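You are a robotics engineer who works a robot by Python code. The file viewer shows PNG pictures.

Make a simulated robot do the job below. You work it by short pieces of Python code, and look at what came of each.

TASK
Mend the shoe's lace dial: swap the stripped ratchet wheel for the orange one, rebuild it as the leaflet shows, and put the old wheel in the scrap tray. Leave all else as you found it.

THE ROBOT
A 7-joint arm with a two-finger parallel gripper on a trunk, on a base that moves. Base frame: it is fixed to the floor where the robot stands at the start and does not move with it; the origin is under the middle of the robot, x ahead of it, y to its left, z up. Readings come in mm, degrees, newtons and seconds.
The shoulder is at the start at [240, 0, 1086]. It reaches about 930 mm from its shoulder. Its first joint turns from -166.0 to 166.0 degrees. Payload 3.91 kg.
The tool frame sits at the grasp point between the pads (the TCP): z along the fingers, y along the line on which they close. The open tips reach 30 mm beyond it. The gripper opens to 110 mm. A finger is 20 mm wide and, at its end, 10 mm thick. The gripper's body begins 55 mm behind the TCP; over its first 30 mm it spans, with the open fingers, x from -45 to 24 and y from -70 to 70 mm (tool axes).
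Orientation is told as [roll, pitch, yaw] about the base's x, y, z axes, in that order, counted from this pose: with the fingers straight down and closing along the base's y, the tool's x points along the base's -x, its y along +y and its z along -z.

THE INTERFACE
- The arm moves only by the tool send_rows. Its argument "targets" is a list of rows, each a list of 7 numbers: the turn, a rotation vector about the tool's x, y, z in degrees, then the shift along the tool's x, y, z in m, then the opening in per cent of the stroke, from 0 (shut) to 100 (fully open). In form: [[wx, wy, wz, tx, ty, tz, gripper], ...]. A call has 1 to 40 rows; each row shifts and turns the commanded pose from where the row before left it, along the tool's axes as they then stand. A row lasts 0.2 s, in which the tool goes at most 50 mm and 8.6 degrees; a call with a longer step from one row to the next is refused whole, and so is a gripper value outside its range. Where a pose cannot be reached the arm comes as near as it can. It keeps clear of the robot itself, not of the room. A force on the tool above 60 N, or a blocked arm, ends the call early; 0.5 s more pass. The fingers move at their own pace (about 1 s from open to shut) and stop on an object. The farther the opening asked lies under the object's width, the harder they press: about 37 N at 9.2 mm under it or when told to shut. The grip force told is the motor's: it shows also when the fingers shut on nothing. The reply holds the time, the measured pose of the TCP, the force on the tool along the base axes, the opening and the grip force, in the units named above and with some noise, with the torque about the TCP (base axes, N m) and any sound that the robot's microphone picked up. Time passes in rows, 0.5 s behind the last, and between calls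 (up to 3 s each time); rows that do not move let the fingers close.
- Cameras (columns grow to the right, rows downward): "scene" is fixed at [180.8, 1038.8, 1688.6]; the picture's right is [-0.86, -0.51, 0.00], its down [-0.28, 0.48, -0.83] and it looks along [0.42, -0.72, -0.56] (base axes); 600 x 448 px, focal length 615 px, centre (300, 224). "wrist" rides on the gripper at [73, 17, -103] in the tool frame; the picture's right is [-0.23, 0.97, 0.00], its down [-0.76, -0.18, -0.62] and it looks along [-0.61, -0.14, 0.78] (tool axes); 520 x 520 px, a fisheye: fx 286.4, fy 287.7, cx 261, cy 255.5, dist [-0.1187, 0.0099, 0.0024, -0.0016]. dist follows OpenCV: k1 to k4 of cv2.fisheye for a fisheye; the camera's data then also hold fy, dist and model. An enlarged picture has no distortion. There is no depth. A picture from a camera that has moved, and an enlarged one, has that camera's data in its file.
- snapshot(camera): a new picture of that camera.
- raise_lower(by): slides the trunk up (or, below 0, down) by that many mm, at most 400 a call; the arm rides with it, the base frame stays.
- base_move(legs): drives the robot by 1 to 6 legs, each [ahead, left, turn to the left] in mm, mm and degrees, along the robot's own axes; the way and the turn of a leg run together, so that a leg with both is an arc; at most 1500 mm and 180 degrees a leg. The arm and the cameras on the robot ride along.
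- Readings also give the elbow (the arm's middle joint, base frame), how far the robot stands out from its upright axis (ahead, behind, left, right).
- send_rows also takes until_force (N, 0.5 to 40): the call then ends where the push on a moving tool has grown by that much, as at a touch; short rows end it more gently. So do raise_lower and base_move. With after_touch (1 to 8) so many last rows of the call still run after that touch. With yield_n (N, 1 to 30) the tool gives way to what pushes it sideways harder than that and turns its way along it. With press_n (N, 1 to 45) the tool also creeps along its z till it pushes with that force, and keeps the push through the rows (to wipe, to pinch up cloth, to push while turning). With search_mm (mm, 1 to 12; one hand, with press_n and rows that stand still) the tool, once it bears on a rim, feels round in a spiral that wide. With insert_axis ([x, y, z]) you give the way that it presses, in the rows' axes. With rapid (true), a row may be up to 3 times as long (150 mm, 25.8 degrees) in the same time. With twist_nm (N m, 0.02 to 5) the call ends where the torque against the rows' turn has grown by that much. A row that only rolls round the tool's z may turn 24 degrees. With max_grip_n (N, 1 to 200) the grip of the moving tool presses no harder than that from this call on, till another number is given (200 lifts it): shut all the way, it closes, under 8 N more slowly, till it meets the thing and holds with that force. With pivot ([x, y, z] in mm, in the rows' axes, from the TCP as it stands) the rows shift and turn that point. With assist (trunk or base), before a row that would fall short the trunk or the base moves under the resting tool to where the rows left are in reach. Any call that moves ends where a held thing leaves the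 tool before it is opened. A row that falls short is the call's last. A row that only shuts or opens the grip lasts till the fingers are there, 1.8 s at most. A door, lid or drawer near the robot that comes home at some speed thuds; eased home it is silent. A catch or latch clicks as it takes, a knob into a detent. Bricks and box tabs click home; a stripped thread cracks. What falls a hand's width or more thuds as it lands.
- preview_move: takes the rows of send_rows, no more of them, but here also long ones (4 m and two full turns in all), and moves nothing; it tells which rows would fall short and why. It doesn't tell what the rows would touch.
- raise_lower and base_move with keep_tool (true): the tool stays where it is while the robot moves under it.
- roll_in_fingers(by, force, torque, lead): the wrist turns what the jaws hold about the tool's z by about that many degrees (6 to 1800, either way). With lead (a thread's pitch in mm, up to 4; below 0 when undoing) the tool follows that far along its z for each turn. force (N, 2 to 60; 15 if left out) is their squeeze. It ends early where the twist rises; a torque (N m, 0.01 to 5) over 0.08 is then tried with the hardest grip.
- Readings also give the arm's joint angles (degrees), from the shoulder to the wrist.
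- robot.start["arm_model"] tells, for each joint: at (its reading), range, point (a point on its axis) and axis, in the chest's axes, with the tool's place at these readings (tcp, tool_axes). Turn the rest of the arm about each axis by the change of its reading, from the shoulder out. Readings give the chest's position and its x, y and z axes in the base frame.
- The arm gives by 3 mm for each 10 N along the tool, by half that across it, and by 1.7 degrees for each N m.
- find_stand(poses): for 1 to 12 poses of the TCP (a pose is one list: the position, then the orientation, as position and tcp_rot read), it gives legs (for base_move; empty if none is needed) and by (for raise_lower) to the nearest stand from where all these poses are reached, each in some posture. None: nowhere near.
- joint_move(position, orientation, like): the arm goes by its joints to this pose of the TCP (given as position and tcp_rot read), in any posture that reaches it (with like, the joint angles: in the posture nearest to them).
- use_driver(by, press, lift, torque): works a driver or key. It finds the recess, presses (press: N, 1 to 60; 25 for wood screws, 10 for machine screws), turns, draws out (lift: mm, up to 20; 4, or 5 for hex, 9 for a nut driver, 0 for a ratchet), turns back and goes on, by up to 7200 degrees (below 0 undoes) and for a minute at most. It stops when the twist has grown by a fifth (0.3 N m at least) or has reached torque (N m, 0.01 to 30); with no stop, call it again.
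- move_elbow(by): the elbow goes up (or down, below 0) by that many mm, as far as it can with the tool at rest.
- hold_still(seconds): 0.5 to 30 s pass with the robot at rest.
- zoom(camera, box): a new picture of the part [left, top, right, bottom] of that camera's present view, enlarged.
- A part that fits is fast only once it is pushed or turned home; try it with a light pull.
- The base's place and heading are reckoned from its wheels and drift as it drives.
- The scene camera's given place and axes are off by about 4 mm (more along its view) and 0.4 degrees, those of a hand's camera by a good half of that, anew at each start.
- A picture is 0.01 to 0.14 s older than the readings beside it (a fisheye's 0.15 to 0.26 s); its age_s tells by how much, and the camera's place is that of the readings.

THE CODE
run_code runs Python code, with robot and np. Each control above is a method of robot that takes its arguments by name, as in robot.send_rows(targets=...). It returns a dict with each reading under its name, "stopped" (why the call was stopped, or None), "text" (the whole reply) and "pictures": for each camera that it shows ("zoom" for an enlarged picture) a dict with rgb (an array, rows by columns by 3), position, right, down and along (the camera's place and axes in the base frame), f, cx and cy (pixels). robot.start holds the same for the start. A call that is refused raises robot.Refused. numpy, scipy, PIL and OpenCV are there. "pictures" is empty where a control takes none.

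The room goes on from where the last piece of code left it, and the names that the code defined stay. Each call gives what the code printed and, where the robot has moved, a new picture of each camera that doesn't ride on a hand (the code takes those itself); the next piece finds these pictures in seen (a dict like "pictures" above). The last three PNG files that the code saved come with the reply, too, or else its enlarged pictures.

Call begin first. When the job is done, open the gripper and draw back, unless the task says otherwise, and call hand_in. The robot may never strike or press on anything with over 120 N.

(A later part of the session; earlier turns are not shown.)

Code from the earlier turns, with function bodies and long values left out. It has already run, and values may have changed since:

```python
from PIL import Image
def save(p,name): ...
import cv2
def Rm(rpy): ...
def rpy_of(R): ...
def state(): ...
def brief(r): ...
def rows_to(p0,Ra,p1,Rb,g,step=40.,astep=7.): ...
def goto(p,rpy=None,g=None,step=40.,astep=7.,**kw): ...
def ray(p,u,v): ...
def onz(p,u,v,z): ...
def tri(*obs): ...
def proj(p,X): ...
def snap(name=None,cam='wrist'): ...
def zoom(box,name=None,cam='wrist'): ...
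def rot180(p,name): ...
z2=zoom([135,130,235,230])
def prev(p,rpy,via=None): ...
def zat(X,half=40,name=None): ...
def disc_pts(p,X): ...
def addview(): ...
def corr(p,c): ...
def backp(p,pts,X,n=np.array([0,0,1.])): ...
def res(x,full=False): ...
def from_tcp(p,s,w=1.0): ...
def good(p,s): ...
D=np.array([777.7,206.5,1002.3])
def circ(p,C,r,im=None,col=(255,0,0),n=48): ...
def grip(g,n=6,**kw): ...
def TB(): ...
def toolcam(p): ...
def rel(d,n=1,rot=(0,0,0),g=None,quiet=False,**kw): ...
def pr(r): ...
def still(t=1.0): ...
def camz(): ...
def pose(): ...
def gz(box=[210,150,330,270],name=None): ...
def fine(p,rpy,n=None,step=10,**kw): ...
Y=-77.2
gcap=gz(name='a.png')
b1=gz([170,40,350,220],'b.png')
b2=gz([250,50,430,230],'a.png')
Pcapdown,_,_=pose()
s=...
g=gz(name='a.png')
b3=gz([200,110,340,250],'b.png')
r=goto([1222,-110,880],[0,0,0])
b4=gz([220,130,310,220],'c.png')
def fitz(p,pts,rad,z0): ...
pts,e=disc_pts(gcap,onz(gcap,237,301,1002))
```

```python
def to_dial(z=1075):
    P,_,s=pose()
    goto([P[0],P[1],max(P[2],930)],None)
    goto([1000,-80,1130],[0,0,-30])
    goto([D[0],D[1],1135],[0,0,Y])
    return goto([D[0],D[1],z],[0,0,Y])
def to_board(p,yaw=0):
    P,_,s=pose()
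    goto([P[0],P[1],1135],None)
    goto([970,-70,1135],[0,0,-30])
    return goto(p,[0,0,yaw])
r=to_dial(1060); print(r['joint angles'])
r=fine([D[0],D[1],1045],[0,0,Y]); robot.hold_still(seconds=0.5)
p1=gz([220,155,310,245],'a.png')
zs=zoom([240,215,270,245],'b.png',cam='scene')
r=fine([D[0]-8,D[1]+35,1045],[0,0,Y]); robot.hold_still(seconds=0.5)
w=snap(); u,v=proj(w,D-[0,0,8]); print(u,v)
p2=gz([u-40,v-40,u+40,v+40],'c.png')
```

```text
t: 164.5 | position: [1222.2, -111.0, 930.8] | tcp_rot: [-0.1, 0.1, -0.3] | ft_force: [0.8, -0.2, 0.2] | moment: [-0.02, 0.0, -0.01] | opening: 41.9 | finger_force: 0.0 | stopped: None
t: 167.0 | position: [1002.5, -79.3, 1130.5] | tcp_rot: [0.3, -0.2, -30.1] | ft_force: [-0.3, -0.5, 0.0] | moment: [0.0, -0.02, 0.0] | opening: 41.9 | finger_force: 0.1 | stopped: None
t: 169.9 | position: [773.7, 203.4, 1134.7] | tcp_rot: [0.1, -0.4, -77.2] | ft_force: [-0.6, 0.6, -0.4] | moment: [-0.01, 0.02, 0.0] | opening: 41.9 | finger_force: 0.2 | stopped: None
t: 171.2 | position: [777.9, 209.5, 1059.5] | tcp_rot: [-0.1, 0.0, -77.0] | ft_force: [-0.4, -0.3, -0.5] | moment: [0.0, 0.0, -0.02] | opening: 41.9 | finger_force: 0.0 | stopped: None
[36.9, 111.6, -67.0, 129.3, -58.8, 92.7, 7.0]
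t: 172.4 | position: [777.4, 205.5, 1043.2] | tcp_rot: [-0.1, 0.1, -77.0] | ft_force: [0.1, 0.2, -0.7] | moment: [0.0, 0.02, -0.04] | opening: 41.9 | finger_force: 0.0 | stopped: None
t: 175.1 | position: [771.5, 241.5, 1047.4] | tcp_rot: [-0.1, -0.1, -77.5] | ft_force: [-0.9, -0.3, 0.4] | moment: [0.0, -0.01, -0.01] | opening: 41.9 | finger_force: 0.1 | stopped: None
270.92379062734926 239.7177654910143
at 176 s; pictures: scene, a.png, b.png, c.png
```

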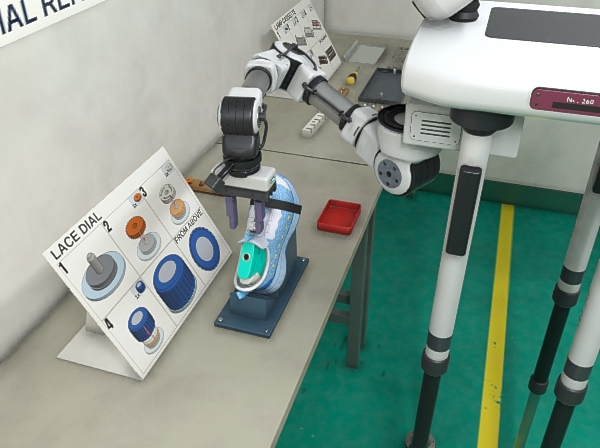

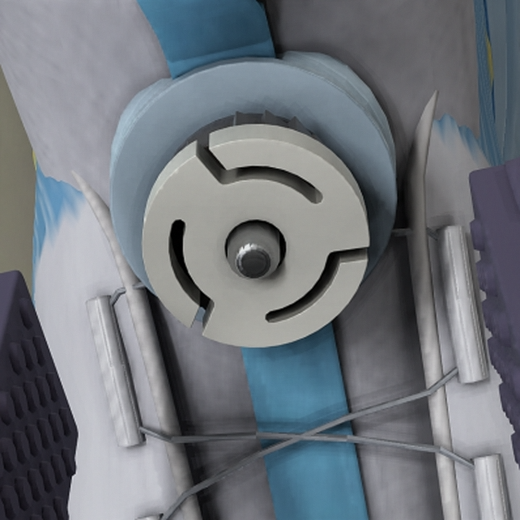

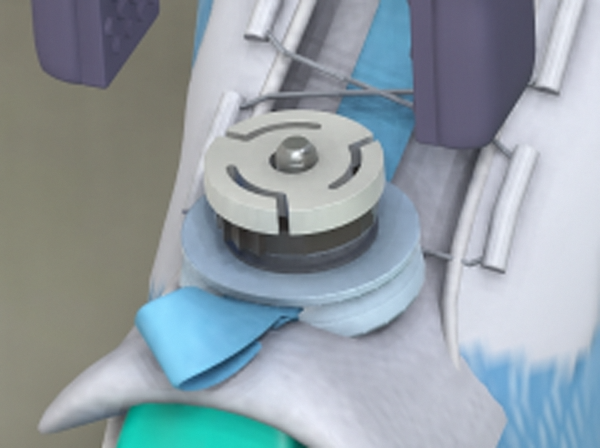

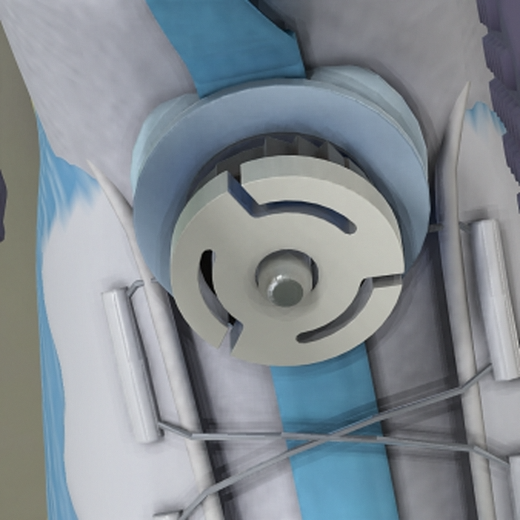

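```python
print('post top',tri((p1,253,262),(p2,286,292)))
print('slot end',tri((p1,268,319),(p2,299,339)),tri((p1,321,200),(p2,356,232)),tri((p1,196,153),(p2,228,190)),tri((p1,368,247),(p2,402,274)))
def onaxis(p,u,v,rad=0,ax=None):
    ax=D if ax is None else ax
    o,d=ray(p,u,v); a=d[:2]@d[:2]; b=(o[:2]-ax[:2])@d[:2]; c=(o[:2]-ax[:2])@(o[:2]-ax[:2])-rad**2
    t=-b/a if rad==0 else (-b-np.sqrt(b*b-a*c))/a
    return o+t*d
print(onaxis(p1,253,262),onaxis(p2,286,292),onaxis(p1,255,249),onaxis(p2,287,276))
ims=[]
for p in (p1,p2):
    im=None
    im=circ(p,[*D[:2],996.5],12,im,(255,0,0)); im=circ(p,[*D[:2],992.5],12,im,(0,255,0));im=circ(p,[*D[:2],984],16,im,(255,255,0)); im=circ(p,[*D[:2],996.5],3.2,im,(255,0,0),16); ims.append(im)
Image.fromarray(np.hstack(ims)).resize((1560,780),Image.BICUBIC).save('a.png')
```

```text
post top (array([ 777.33654115,  209.19518639, 1004.77183163]), [0.53, 0.53])
slot end (array([ 778.91321013,  201.378235  , 1002.21474917]), [0.51, 0.51]) (array([ 784.0845291 ,  214.81424066, 1002.60606781]), [0.57, 0.57]) (array([ 771.71162505,  219.4985655 , 1002.18217799]), [0.47, 0.47]) (array([ 788.93761311,  209.63752959, 1002.41269576]), [0.51, 0.51])
[776.83356387 206.49537671 999.64779516] [ 778.03193746  206.52135953 1000.91463707] [777.04754241 206.49460285 996.66122358] [778.22606922 206.53480193 998.15450759]
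at 176 s; pictures: a.png
```

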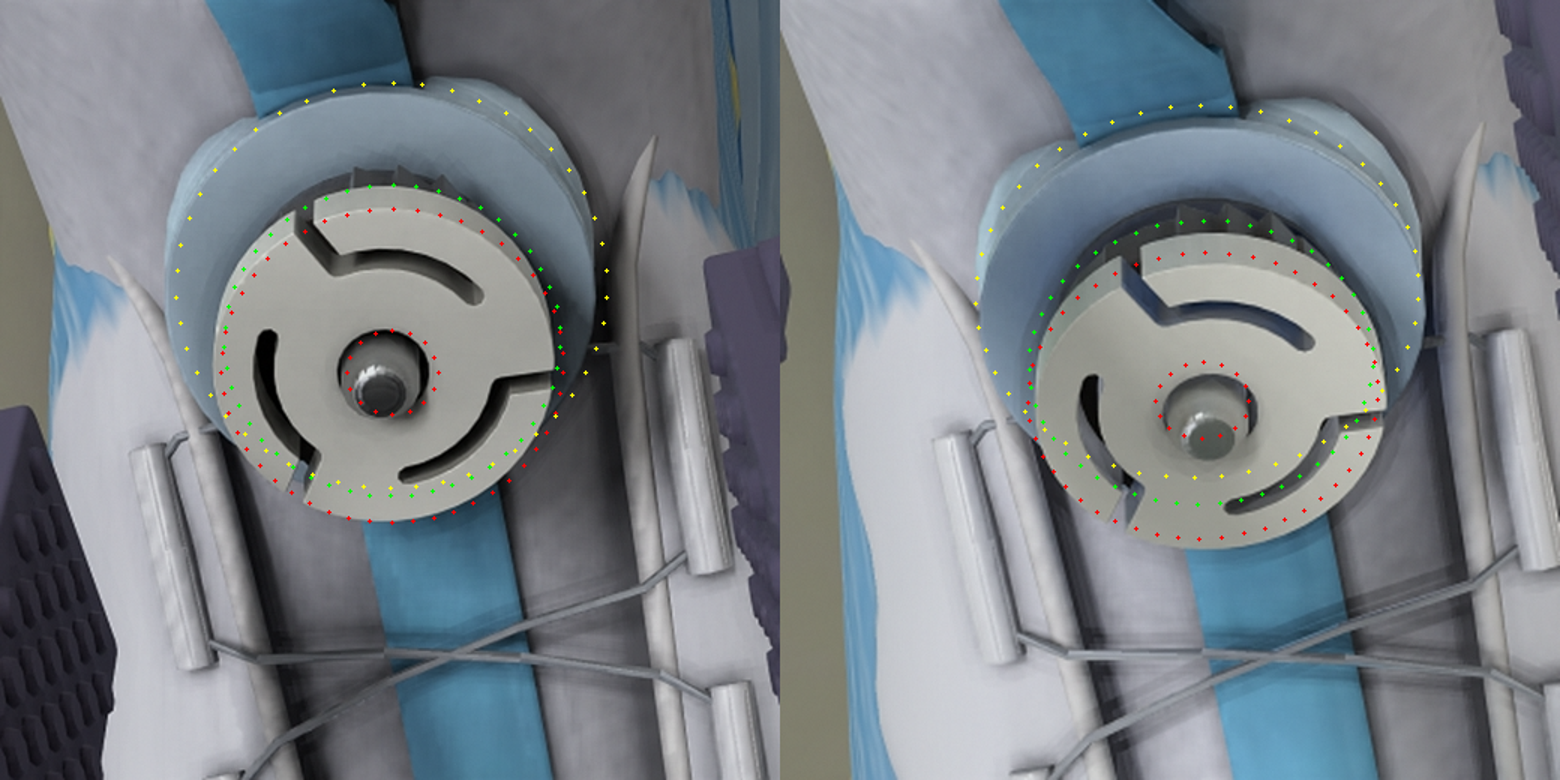

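```python
r=fine([D[0],D[1],1046],[0,0,Y],step=12)
r=grip(30,5,max_grip_n=200)
r=fine([D[0],D[1],1038],[0,0,Y],step=4)
r=fine([D[0],D[1],1028.7],[0,0,Y],step=2,until_force=4)
BOX=[220,165,310,255]
def over(p,circles,name='a.png',sc=1.6):
    im=cv2.resize(np.asarray(p['rgb']).astype('uint8'),None,fx=sc,fy=sc,interpolation=cv2.INTER_CUBIC)
    for C,rad,col in circles:
        for a in np.linspace(0,2*np.pi,int(max(12,rad*4)),endpoint=False):
            u,v=(proj(p,np.array(C,float)+rad*np.array([np.cos(a),np.sin(a),0]))+0.5)*sc-0.5
            cv2.circle(im,(int(round(u)),int(round(v))),1,col,-1)
    Image.fromarray(im).save(name)
RED=(255,0,0);GRN=(0,255,0);YEL=(255,255,0)
p3=gz(BOX); P,R,s=pose(); print(P)
q=toolcam(p3); h=P[2]-997
over(q,[([0,0,h],12,RED),([0,0,h],3.2,RED),([0,0,h+13],16,YEL)])
zs=zoom([240,212,270,242],'b.png',cam='scene')
```

```text
t: 177.7 | position: [776.2, 207.2, 1044.6] | tcp_rot: [0.1, -0.3, -77.5] | ft_force: [0.9, 0.4, -0.2] | moment: [-0.03, 0.0, 0.0] | opening: 41.9 | finger_force: 0.0 | stopped: None
t: 179.2 | position: [776.2, 207.2, 1044.6] | tcp_rot: [0.1, -0.3, -77.0] | ft_force: [-0.3, 0.3, 0.3] | moment: [-0.02, 0.02, 0.0] | opening: 33.0 | finger_force: 0.1 | stopped: None
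t: 180.5 | position: [779.2, 206.2, 1037.8] | tcp_rot: [0.0, 0.4, -77.5] | ft_force: [0.1, 0.0, -0.6] | moment: [0.0, -0.03, 0.01] | opening: 33.0 | finger_force: 0.0 | stopped: None
t: 182.4 | position: [778.3, 205.9, 1029.2] | tcp_rot: [0.1, -0.3, -77.0] | ft_force: [0.1, -1.0, -0.7] | moment: [0.02, 0.02, 0.02] | opening: 33.0 | finger_force: 0.1 | stopped: None
[ 778.38946683  206.14865252 1029.28025137]
at 183 s; pictures: scene, a.png, b.png
```

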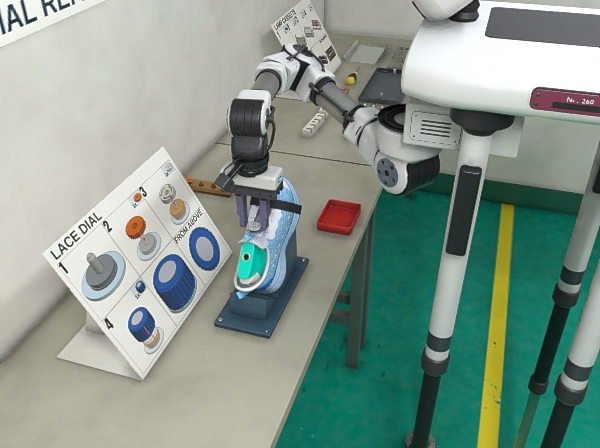

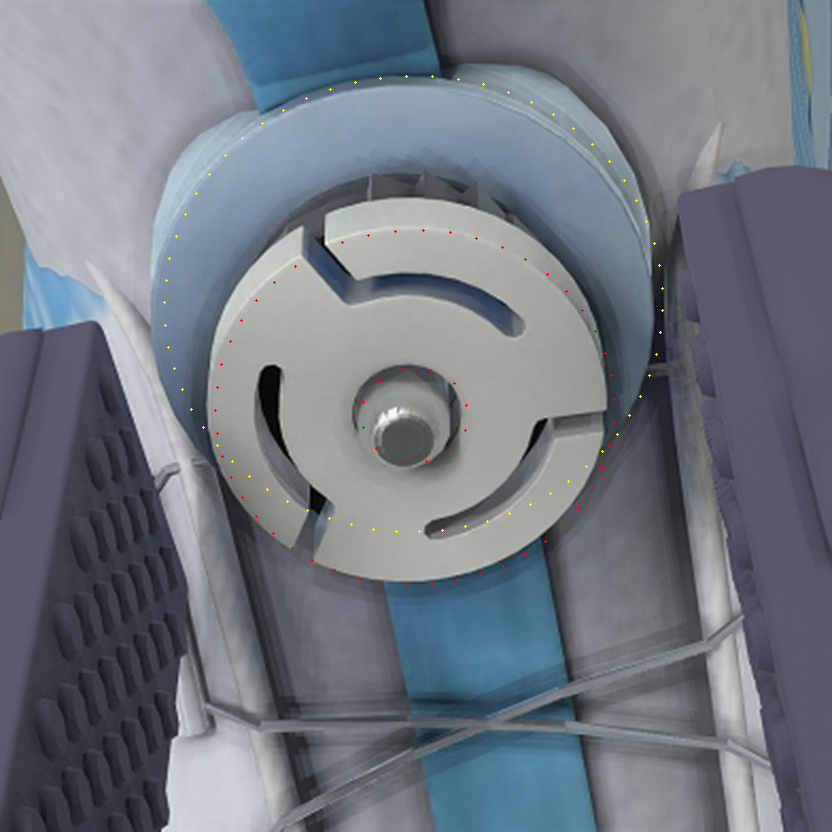

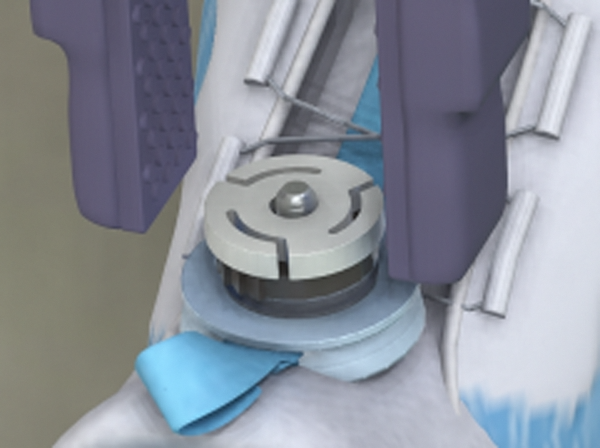

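```python
r=rel([0,-0.3,1.1],2)
r=grip(0,12,max_grip_n=10); s=still(1); print(brief(s))
p4=gz(BOX); Pplate,R,s=pose(); print(Pplate)
q=toolcam(p4); h=Pplate[2]-997
over(q,[([0,0,h],12,RED),([0,0,h],3.2,RED),([0,0,h+13],16,YEL)])
zs=zoom([240,212,270,242],'b.png',cam='scene')
```

```text
t: 184.0 | position: [777.9, 205.8, 1027.4] | tcp_rot: [0.1, -0.3, -77.0] | ft_force: [0.3, 0.1, -0.1] | moment: [-0.02, -0.03, 0.03] | opening: 33.0 | finger_force: 0.0 | stopped: None
t: 187.8 | position: [777.9, 205.8, 1027.4] | tcp_rot: [0.1, -0.3, -77.0] | ft_force: [-0.3, -0.2, 0.6] | moment: [0.0, 0.04, 0.0] | opening: 22.3 | finger_force: 11.7 | stopped: None
t: 188.8 | position: [777.9, 205.8, 1027.4] | tcp_rot: [0.1, -0.3, -77.0] | ft_force: [-0.4, -0.2, -0.7] | moment: [0.02, -0.02, 0.0] | opening: 22.3 | finger_force: 11.8 | stopped: None
[ 777.38509699  205.89869033 1027.63022842]
at 190 s; pictures: scene, a.png, b.png
```

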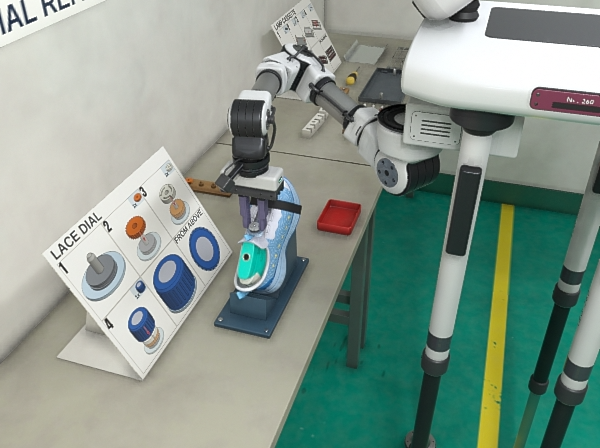

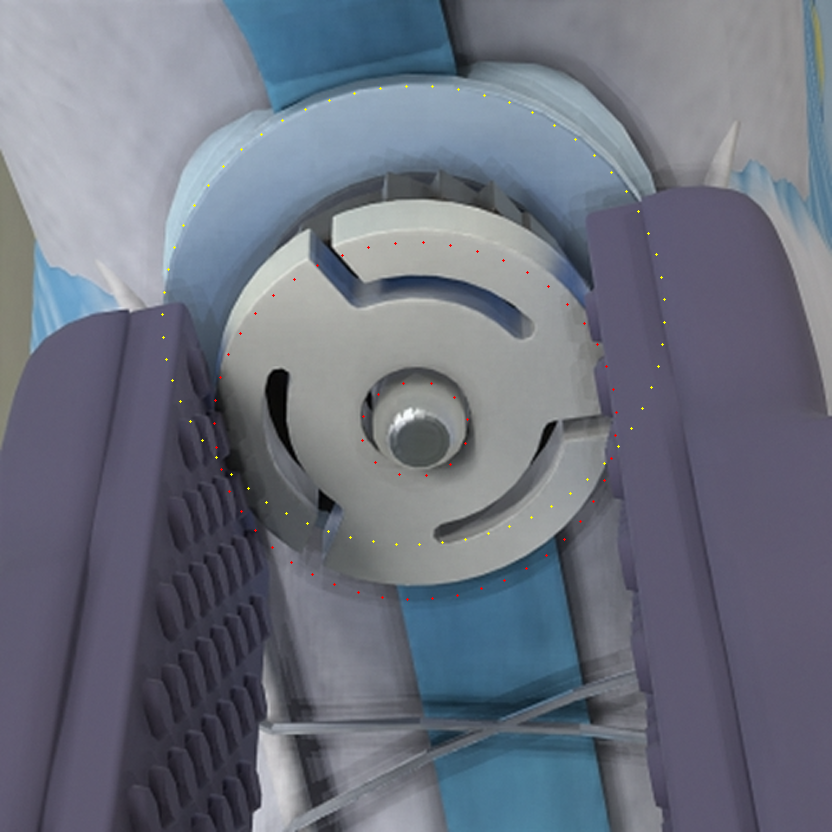

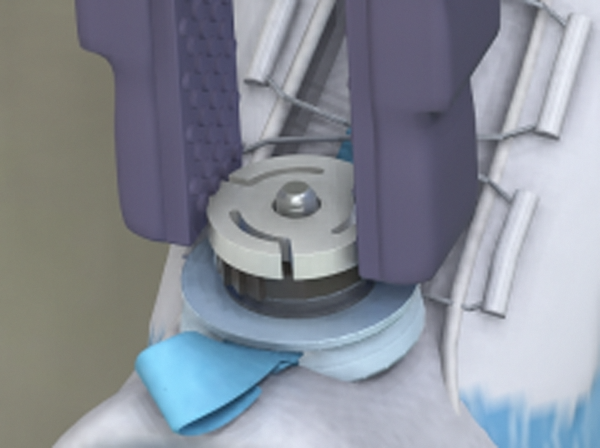

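```python
r=rel([0,0,-6],6,until_force=6); pr(r)
p5=gz(BOX,'a.png')
if not r['stopped']:
    r=rel([0,0,-14],5,until_force=6)
    r=rel([0,0,-10],2)
p6=gz(BOX,'c.png')
zs=zoom([235,200,275,240],'b.png',cam='scene')
```

```text
t: 191.4 | position: [776.9, 206.4, 1032.6] | tcp_rot: [0.1, -0.3, -77.0] | ft_force: [0.9, 1.6, 0.2] | moment: [0.03, -0.03, 0.0] | opening: 22.3 | finger_force: 10.8 | stopped: None
t: 191.4
position: [776.9, 206.4, 1032.6]
tcp_rot: [0.1, -0.3, -77.0]
ft_force: [0.9, 1.6, 0.2]
moment: [0.03, -0.03, 0.0]
opening: 22.3
finger_force: 10.8
t: 193.2 | position: [777.1, 204.6, 1048.1] | tcp_rot: [0.1, -0.3, -77.0] | ft_force: [0.7, 0.5, -0.3] | moment: [-0.03, 0.0, -0.02] | opening: 22.3 | finger_force: 11.2 | stopped: None
t: 193.9 | position: [778.5, 205.1, 1057.6] | tcp_rot: [0.1, -0.3, -77.0] | ft_force: [0.0, -0.5, -0.3] | moment: [0.02, 0.01, 0.01] | opening: 22.3 | finger_force: 10.9 | stopped: None
at 194 s; pictures: scene, a.png, c.png, b.png
```

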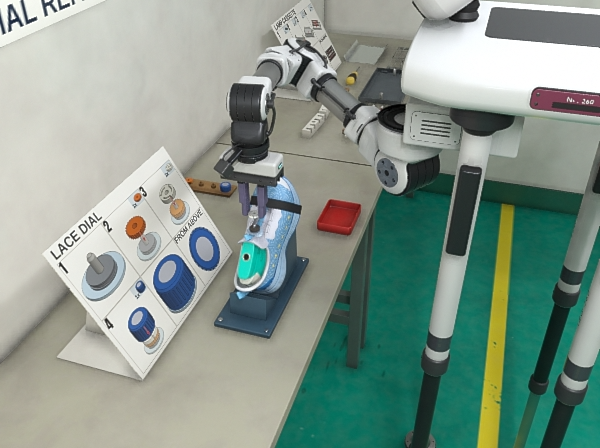

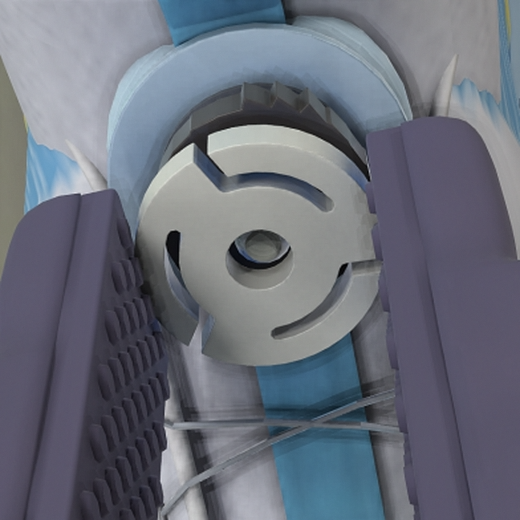

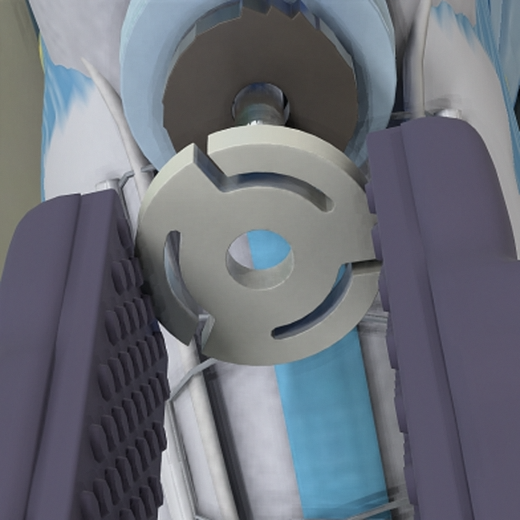

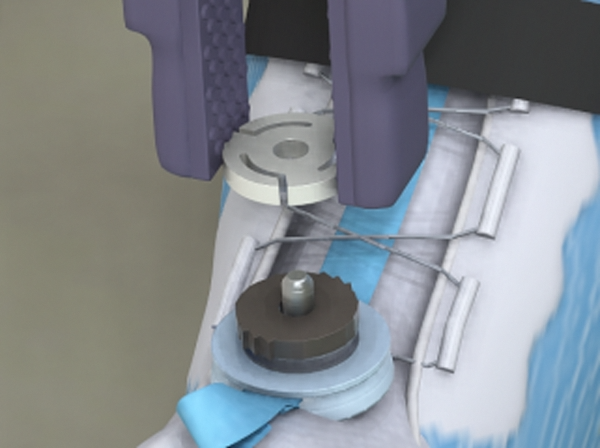

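```python
q=toolcam(p6)
for h in (30.6,31.5): print(onz(q,259,259,h))
r=to_board([1151.5,-127.8,910])
r=fine([1151.5,-127.8,880],[0,0,0]); robot.hold_still(seconds=0.5)
k1=gz([220,150,310,240],'a.png'); P,R,s=pose(); print(P)
print(proj(k1,[1151.5,-127.8,811]))
```

```text
[ 0.97786897  0.23408978 30.6       ]
[ 0.49502152  0.13165764 31.5       ]
t: 196.3 | position: [774.9, 207.3, 1134.9] | tcp_rot: [0.1, -0.3, -77.0] | ft_force: [-0.8, 0.3, 0.4] | moment: [0.01, -0.01, 0.01] | opening: 22.3 | finger_force: 11.1 | stopped: None
t: 199.0 | position: [970.6, -70.6, 1134.3] | tcp_rot: [-0.2, 0.0, -30.0] | ft_force: [0.0, 0.4, 0.1] | moment: [-0.02, 0.0, 0.02] | opening: 22.3 | finger_force: 11.1 | stopped: None
t: 201.5 | position: [1150.2, -127.6, 910.1] | tcp_rot: [0.3, -0.2, -0.2] | ft_force: [-0.6, -0.2, -0.2] | moment: [0.0, -0.02, -0.01] | opening: 22.3 | finger_force: 10.7 | stopped: None
t: 203.2 | position: [1152.8, -127.5, 879.0] | tcp_rot: [-0.3, 0.1, 0.3] | ft_force: [-0.8, 1.1, 0.4] | moment: [-0.04, 0.01, 0.0] | opening: 22.3 | finger_force: 11.6 | stopped: None
[1152.81565548 -126.96892189  879.23713009]
[249.39862999 187.45548274]
at 205 s; pictures: scene, a.png
```

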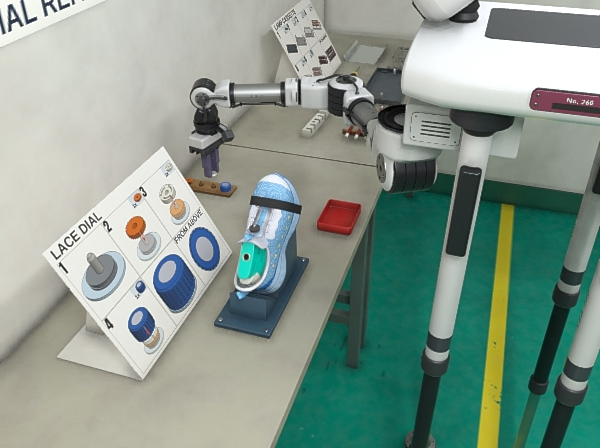

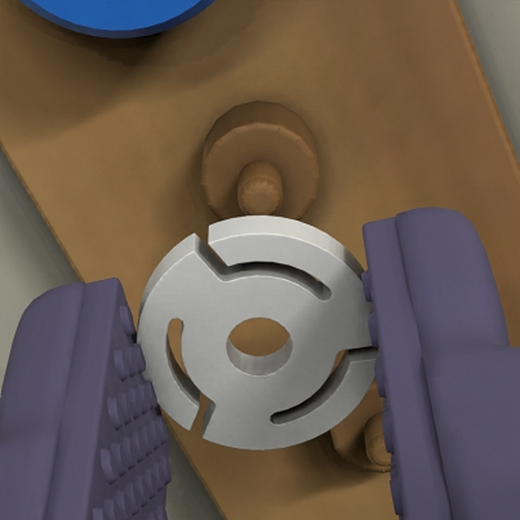

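```python
print(tri((k1,260,196),(b3,232,297),(g,337,487),(b1,174,285),(b2,92,402)))
for z in (810,812,814,816):
    print(z,[onz(p,u,v,z)[:2].round(1).tolist() for p,u,v in ((k1,260,196),(b3,232,297),(g,337,487),(b1,174,285),(b2,92,402))])
# cap-relative, in the picture g
print(onz(g,237,301,819.4),onz(b3,149.8,125.6,819.4))
r=fine([1185,-119,880],[0,0,0]); robot.hold_still(seconds=0.5)
k2=gz([220,90,340,210],'a.png'); print(proj(k2,[1151.5,-127.8,813]))
```

```text
(array([1151.29133974, -127.18729907,  814.8024524 ]), [0.7, 1.12, 0.44, 0.52, 1.11])
810 [[1153.2, -126.9], [1152.2, -128.1], [1155.4, -127.1], [1151.9, -128.5], [1154.1, -127.1]]
812 [[1152.4, -126.7], [1151.4, -127.9], [1153.7, -126.9], [1151.6, -128.2], [1153.4, -127.2]]
814 [[1151.5, -126.6], [1150.5, -127.7], [1152.0, -126.8], [1151.3, -127.8], [1152.7, -127.3]]
816 [[1150.7, -126.4], [1149.7, -127.5], [1150.4, -126.7], [1151.0, -127.5], [1152.0, -127.4]]
[1114.6799349  -133.78379414  819.4       ] [1113.16684619 -134.54137363  819.4       ]
t: 206.5 | position: [1185.2, -118.5, 880.8] | tcp_rot: [0.4, 0.0, 0.3] | ft_force: [0.4, -0.5, 0.9] | moment: [0.0, 0.01, -0.01] | opening: 22.3 | finger_force: 11.0 | stopped: None
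[ 92.45065072 249.54428746]
at 207 s; pictures: scene, a.png
```

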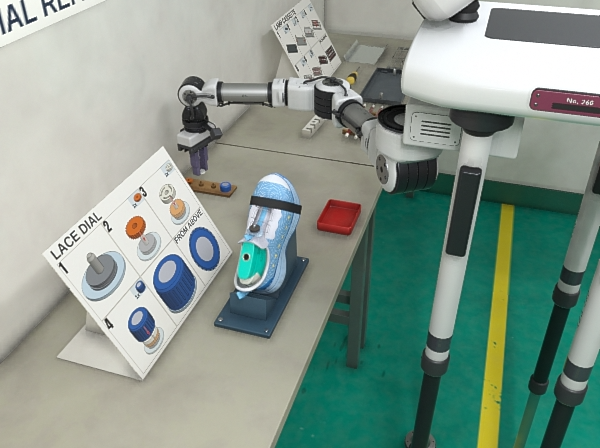

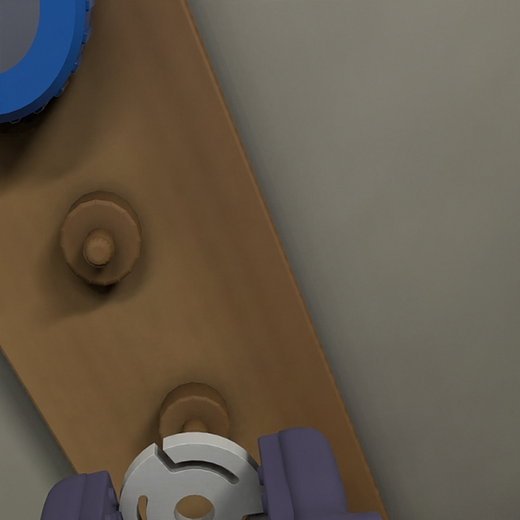

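```python
print(tri((k1,260,196),(b3,232,297),(g,337,487),(b1,174,285),(b2,92,402),(k2,97,250)))
r=fine([1152.0,-127.3,866],[0,0,0],step=12)
r=fine([1152.0,-127.3,852],[0,0,0],step=3,until_force=3); robot.hold_still(seconds=0.5)
k3=gz(BOX); P,R,s=pose(); print(P)
q=toolcam(k3); h=P[2]-814.8
over(q,[([0.7,0.2,31.1],3.3,RED),([0.7,0.2,h],1.6,GRN),([0.7,0.2,h+1.2],2.6,GRN)])
zs=zoom([195,165,235,205],'b.png',cam='scene')
```

```text
(array([1151.34346519, -127.13617367,  814.68462849]), [0.64, 1.15, 0.39, 0.6, 1.1, 0.3])
t: 209.4 | position: [1151.5, -127.9, 867.2] | tcp_rot: [-0.1, 0.0, -0.3] | ft_force: [-0.5, -0.5, -0.6] | moment: [-0.01, 0.0, 0.0] | opening: 22.3 | finger_force: 10.7 | stopped: None
t: 211.9 | position: [1151.6, -129.3, 850.9] | tcp_rot: [-0.1, 0.0, -0.3] | ft_force: [-0.6, -1.2, 0.5] | moment: [0.0, -0.02, 0.0] | opening: 22.3 | finger_force: 11.5 | stopped: stopped in row 6: the force on the tool changed by as much as was asked; the commanded pose now lies on the row's line, as far along as the tool got
[1151.05927646 -128.7089114   851.30253782]
at 213 s; pictures: scene, a.png, b.png
```

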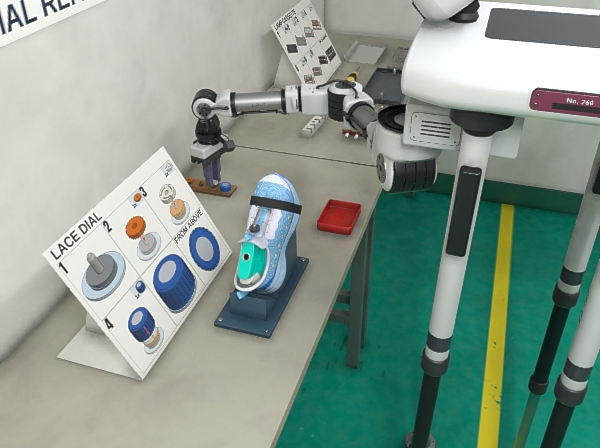

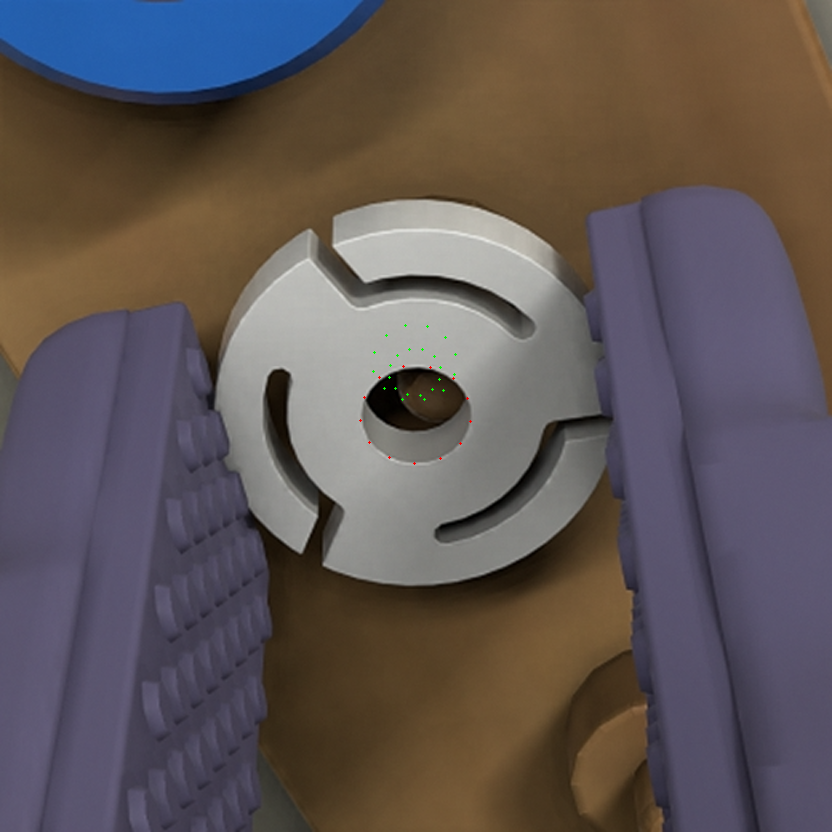

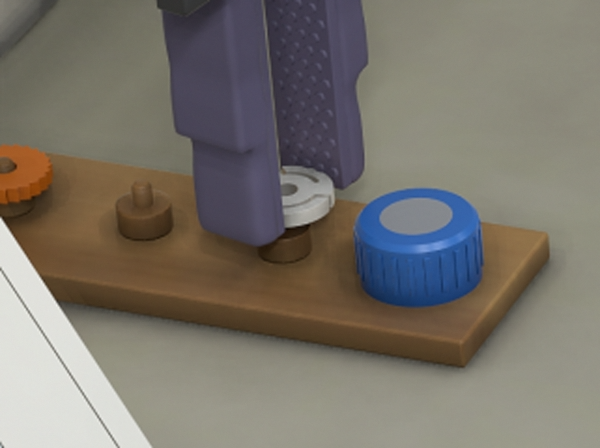

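```python
r=rel([-0.7,1.4,-0.7],2); robot.hold_still(seconds=0.5)
k3=gz(BOX); P,R,s=pose(); print(P)
q=toolcam(k3); h=P[2]-814.8
over(q,[([0.7,0.2,31.1],3.3,RED),([0.7,0.2,35.1],3.3,GRN)])
```

```text
t: 214.1 | position: [1152.6, -126.2, 851.3] | tcp_rot: [-0.1, 0.1, -0.2] | ft_force: [-0.6, 0.4, -0.2] | moment: [0.0, -0.01, 0.0] | opening: 22.3 | finger_force: 10.8 | stopped: None
[1152.66493734 -126.62261889  851.60015638]
at 216 s; pictures: scene, a.png
```

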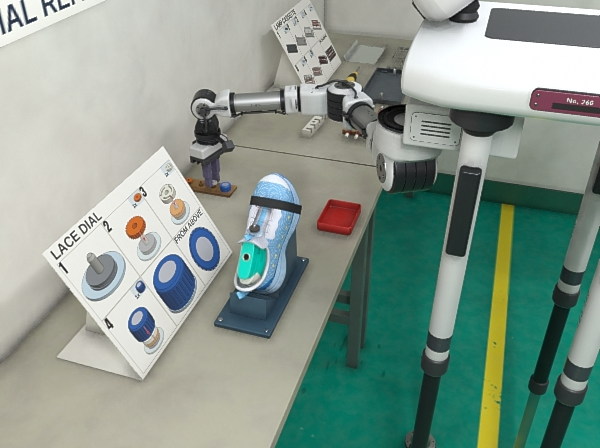

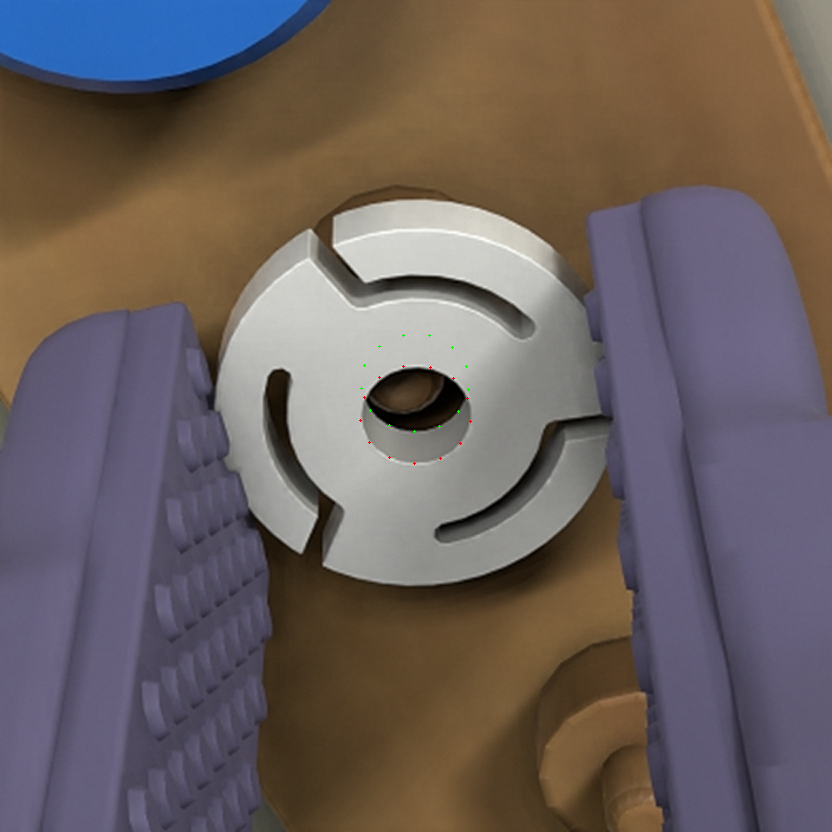

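```python
r=rel([0,-0.5,0.8],1)
r=rel([0,0,9],15,until_force=3); s=still(1); print(brief(s))
k4=gz(BOX); P,R,s=pose(); print(P)
q=toolcam(k4)
over(q,[([0.7,0.2,31.1],3.3,RED)])
zs=zoom([195,165,235,205],'b.png',cam='scene')
```

```text
t: 215.9 | position: [1152.6, -126.4, 851.3] | tcp_rot: [-0.1, 0.0, -0.3] | ft_force: [0.7, -0.3, -0.5] | moment: [0.0, 0.01, -0.02] | opening: 22.3 | finger_force: 10.7 | stopped: None
t: 219.2 | position: [1152.3, -128.3, 845.3] | tcp_rot: [-0.1, 0.0, -0.3] | ft_force: [-0.5, 0.0, 0.1] | moment: [0.02, -0.02, -0.04] | opening: 22.3 | finger_force: 11.4 | stopped: stopped in row 14: the force on the tool changed by as much as was asked; the commanded pose now lies on the row's line, as far along as the tool got
t: 220.2 | position: [1152.4, -128.3, 845.3] | tcp_rot: [-0.1, 0.0, -0.3] | ft_force: [-0.2, 0.1, 0.3] | moment: [-0.01, 0.0, 0.0] | opening: 22.3 | finger_force: 11.5 | stopped: None
[1152.49643022 -127.82810676  844.7738691 ]
at 221 s; pictures: scene, a.png, b.png
```

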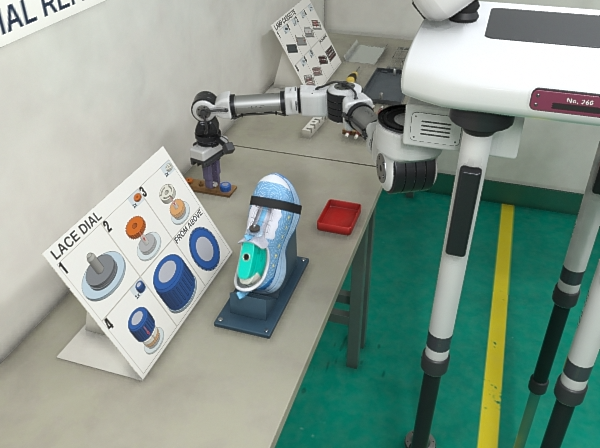

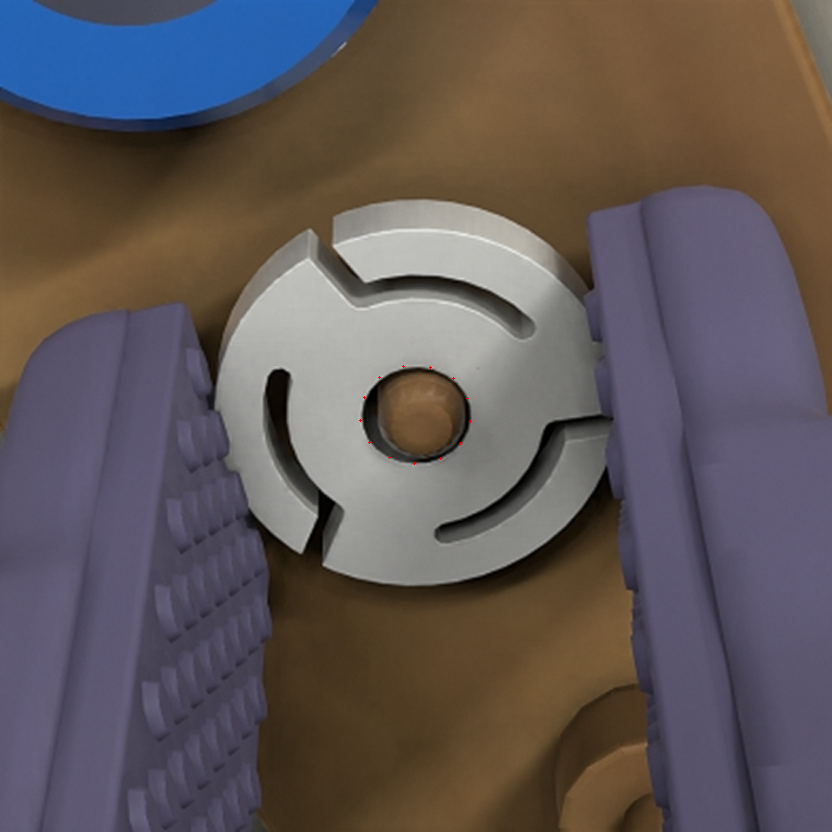

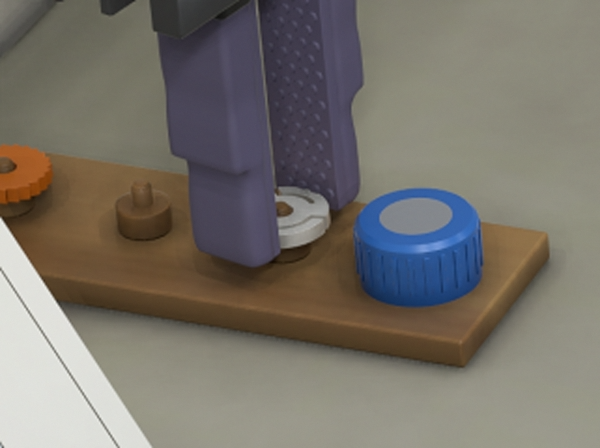

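```python
Pplatedown=P.copy()
r=grip(30,6,max_grip_n=200)
k5=gz(BOX,'c.png')
r=rel([0,0,-30],6)
r=to_dial(1060)
r=fine([D[0],D[1],1040],[0,0,Y],step=5)
r=fine([D[0]-0.2,D[1],1024],[0,0,Y],step=2,until_force=4); robot.hold_still(seconds=0.5)
p7=gz(BOX); P,R,s=pose(); print(P)
q=toolcam(p7); h=P[2]-993
over(q,[([0,0,h],11,RED),([0,0,h],3.2,RED),([0,0,h+9],16,YEL)])
zs=zoom([240,212,270,242],'b.png',cam='scene')
```

```text
t: 223.0 | position: [1152.4, -128.3, 845.3] | tcp_rot: [-0.1, 0.0, 0.3] | ft_force: [0.6, 0.6, 0.8] | moment: [-0.01, 0.0, -0.01] | opening: 33.3 | finger_force: 0.0 | stopped: None
t: 225.2 | position: [1151.7, -128.4, 874.6] | tcp_rot: [-0.1, 0.1, 0.3] | ft_force: [0.2, 0.6, -0.8] | moment: [0.01, 0.04, 0.02] | opening: 33.3 | finger_force: 0.1 | stopped: None
t: 227.0 | position: [1151.4, -126.9, 930.3] | tcp_rot: [-0.1, 0.0, 0.3] | ft_force: [0.1, 0.1, 1.1] | moment: [-0.02, -0.02, -0.02] | opening: 33.3 | finger_force: 0.0 | stopped: None
t: 229.3 | position: [1001.8, -80.0, 1129.7] | tcp_rot: [-0.3, 0.0, -30.3] | ft_force: [0.6, -1.6, 1.0] | moment: [-0.02, 0.0, 0.0] | opening: 33.3 | finger_force: 0.1 | stopped: None
t: 232.3 | position: [779.3, 207.5, 1137.0] | tcp_rot: [0.4, 0.1, -77.3] | ft_force: [-0.5, 0.0, 0.2] | moment: [0.03, 0.01, -0.01] | opening: 33.3 | finger_force: 0.1 | stopped: None
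t: 233.8 | position: [776.1, 203.9, 1060.2] | tcp_rot: [-0.2, -0.1, -77.3] | ft_force: [0.7, -0.1, -0.1] | moment: [-0.02, 0.01, 0.02] | opening: 33.3 | finger_force: 0.0 | stopped: None
t: 235.7 | position: [777.9, 208.7, 1039.9] | tcp_rot: [0.3, 0.0, -77.2] | ft_force: [0.3, -0.5, -0.1] | moment: [0.01, -0.02, 0.04] | opening: 33.3 | finger_force: 0.1 | stopped: None
t: 238.3 | position: [778.0, 205.2, 1023.7] | tcp_rot: [-0.3, 0.5, -77.2] | ft_force: [0.3, -0.1, -0.1] | moment: [0.03, 0.02, 0.0] | opening: 33.3 | finger_force: 0.0 | stopped: None
[ 778.16952643  205.89210065 1023.63213375]
at 240 s; pictures: scene, c.png, a.png, b.png
```

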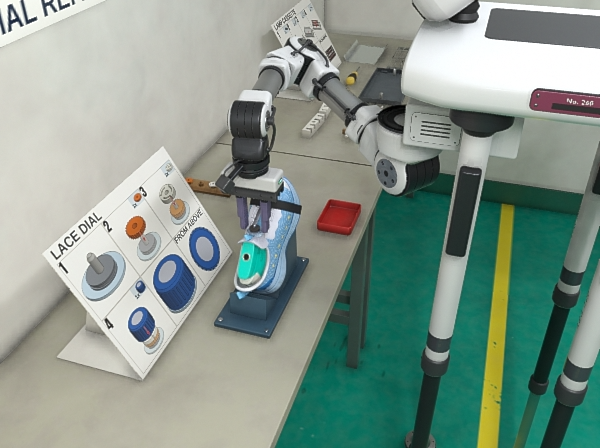

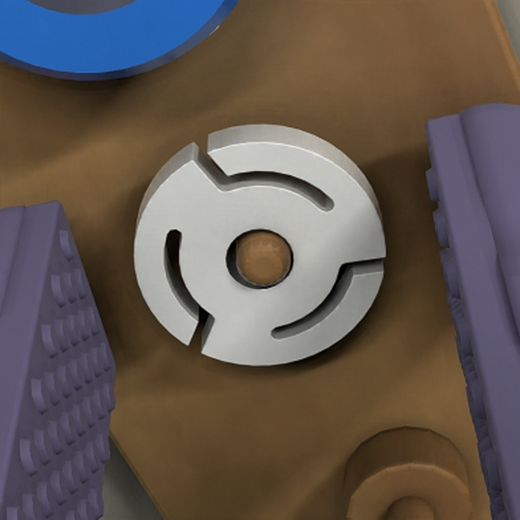

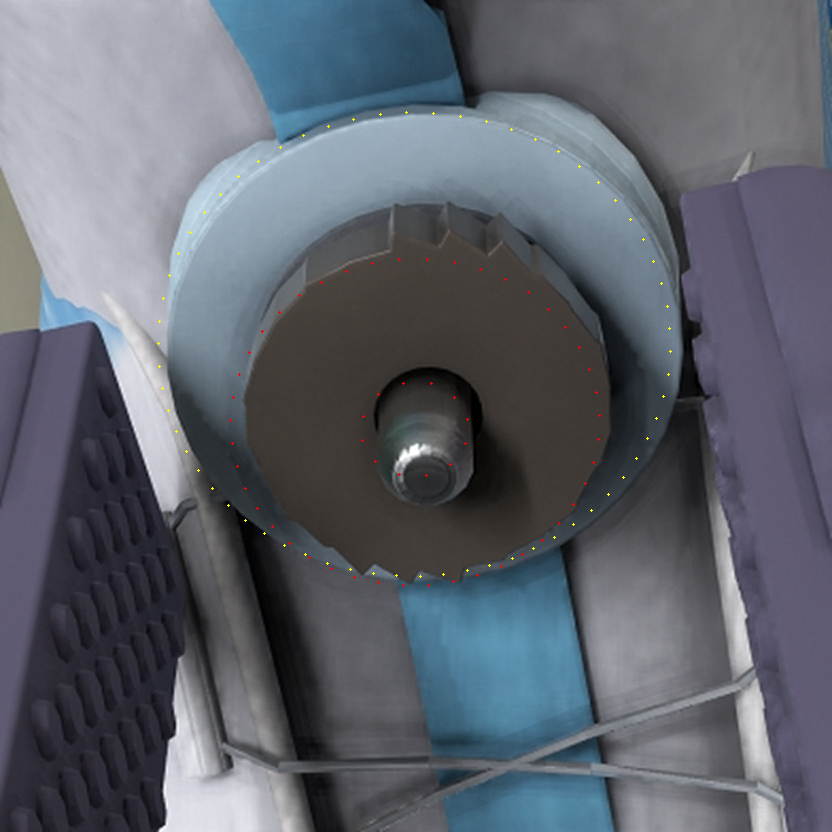

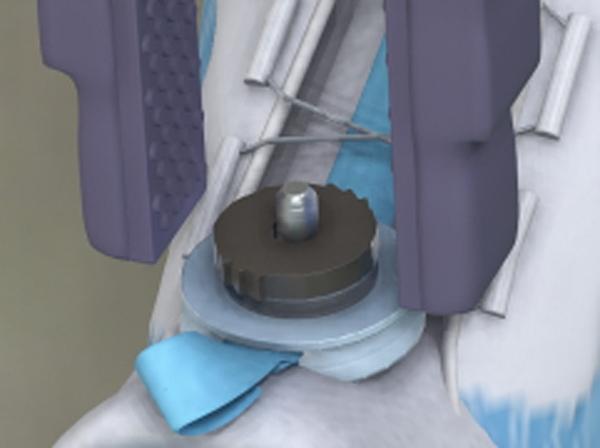

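```python
r=rel([0.2,0.7,-1.1],2)
r=grip(0,12,max_grip_n=10); s=still(1); print(brief(s))
p8=gz(BOX); Pwheel,R,s=pose(); print(Pwheel)
q=toolcam(p8); h=Pwheel[2]-993
over(q,[([0,0,h],11,RED),([0,0,h],3.2,RED),([0,0,h+9],16,YEL)])
zs=zoom([240,212,270,242],'b.png',cam='scene')
```

```text
t: 240.5 | position: [777.9, 205.1, 1024.6] | tcp_rot: [-0.3, 0.5, -77.2] | ft_force: [0.5, 0.3, 0.4] | moment: [-0.02, 0.01, -0.02] | opening: 33.3 | finger_force: 0.1 | stopped: None
t: 244.1 | position: [778.0, 205.1, 1024.6] | tcp_rot: [-0.3, 0.5, -77.2] | ft_force: [-0.3, 0.5, 0.0] | moment: [0.05, 0.03, -0.03] | opening: 22.5 | finger_force: 11.5 | stopped: None
t: 245.1 | position: [778.0, 205.1, 1024.6] | tcp_rot: [-0.3, 0.5, -77.2] | ft_force: [-0.1, 0.2, 0.0] | moment: [0.01, -0.01, 0.03] | opening: 22.5 | finger_force: 11.2 | stopped: None
[ 777.50503598  205.85593435 1024.72148693]
at 246 s; pictures: scene, a.png, b.png
```

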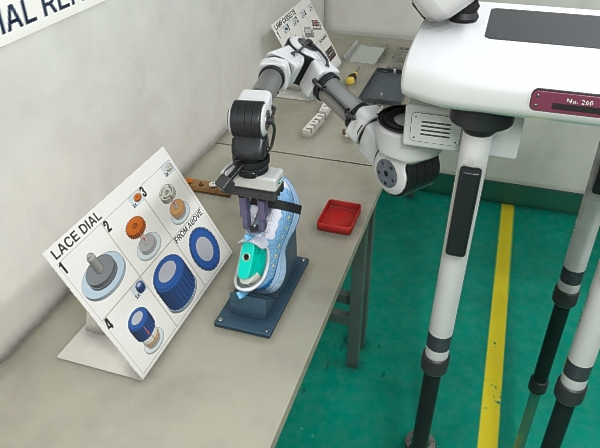

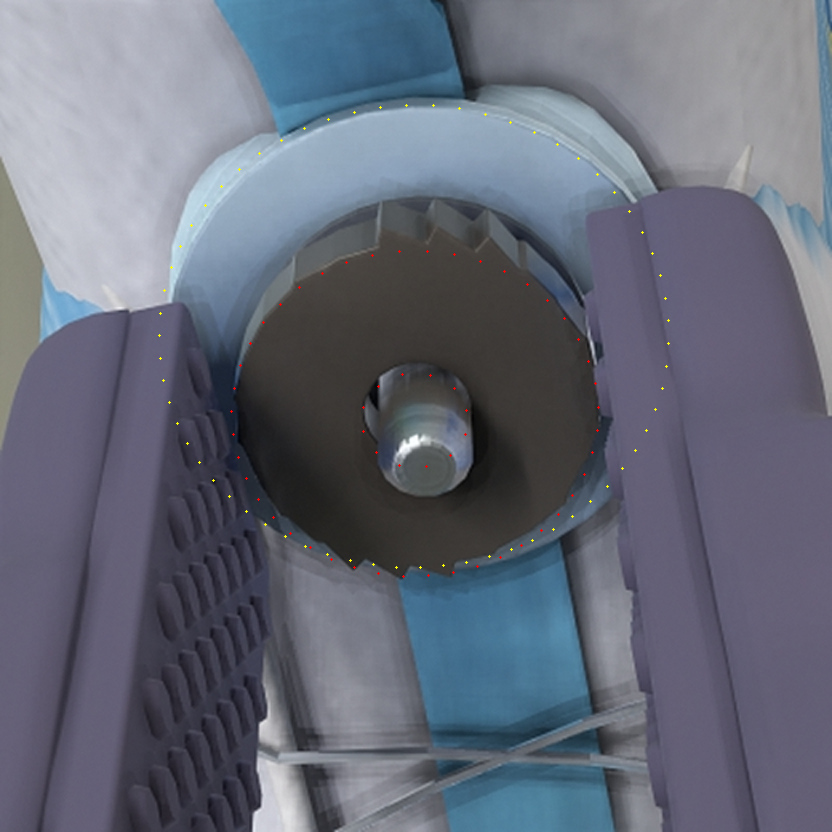

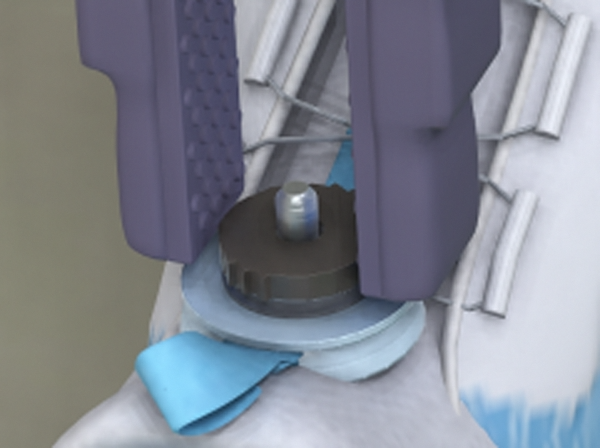

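```python
r=rel([0,0,-6],6,until_force=6); pr(r)
p9=gz(BOX)
if not r['stopped']:
    r=rel([0,0,-6],6,until_force=6)
    p10=gz(BOX,'a.png'); P10,_,_=pose(); print(P10)
    r=rel([0,0,-30],6)
    p11=gz([220,140,310,230],'c.png'); P11,_,_=pose(); print(P11)
zs=zoom([235,200,275,240],'b.png',cam='scene')
```

```text
t: 247.6 | position: [777.3, 205.2, 1030.3] | tcp_rot: [-0.3, 0.3, -77.1] | ft_force: [0.0, 0.7, -0.5] | moment: [0.01, 0.03, 0.03] | opening: 22.5 | finger_force: 11.4 | stopped: None
t: 247.6
position: [777.3, 205.2, 1030.3]
tcp_rot: [-0.3, 0.3, -77.1]
ft_force: [0.0, 0.7, -0.5]
moment: [0.01, 0.03, 0.03]
opening: 22.5
finger_force: 11.4
t: 249.6 | position: [778.1, 206.1, 1037.5] | tcp_rot: [-0.3, 0.4, -77.2] | ft_force: [0.4, 0.5, 0.0] | moment: [-0.02, 0.0, 0.01] | opening: 22.5 | finger_force: 10.8 | stopped: None
[ 778.1039424   205.68978769 1036.68334978]
t: 252.3 | position: [777.9, 205.1, 1066.7] | tcp_rot: [-0.3, 0.4, -77.2] | ft_force: [1.0, 0.2, 0.1] | moment: [0.01, 0.04, -0.05] | opening: 22.5 | finger_force: 10.1 | stopped: None
[ 778.27875547  206.1313486  1066.07596335]
at 253 s; pictures: scene, a.png, c.png, b.png
```

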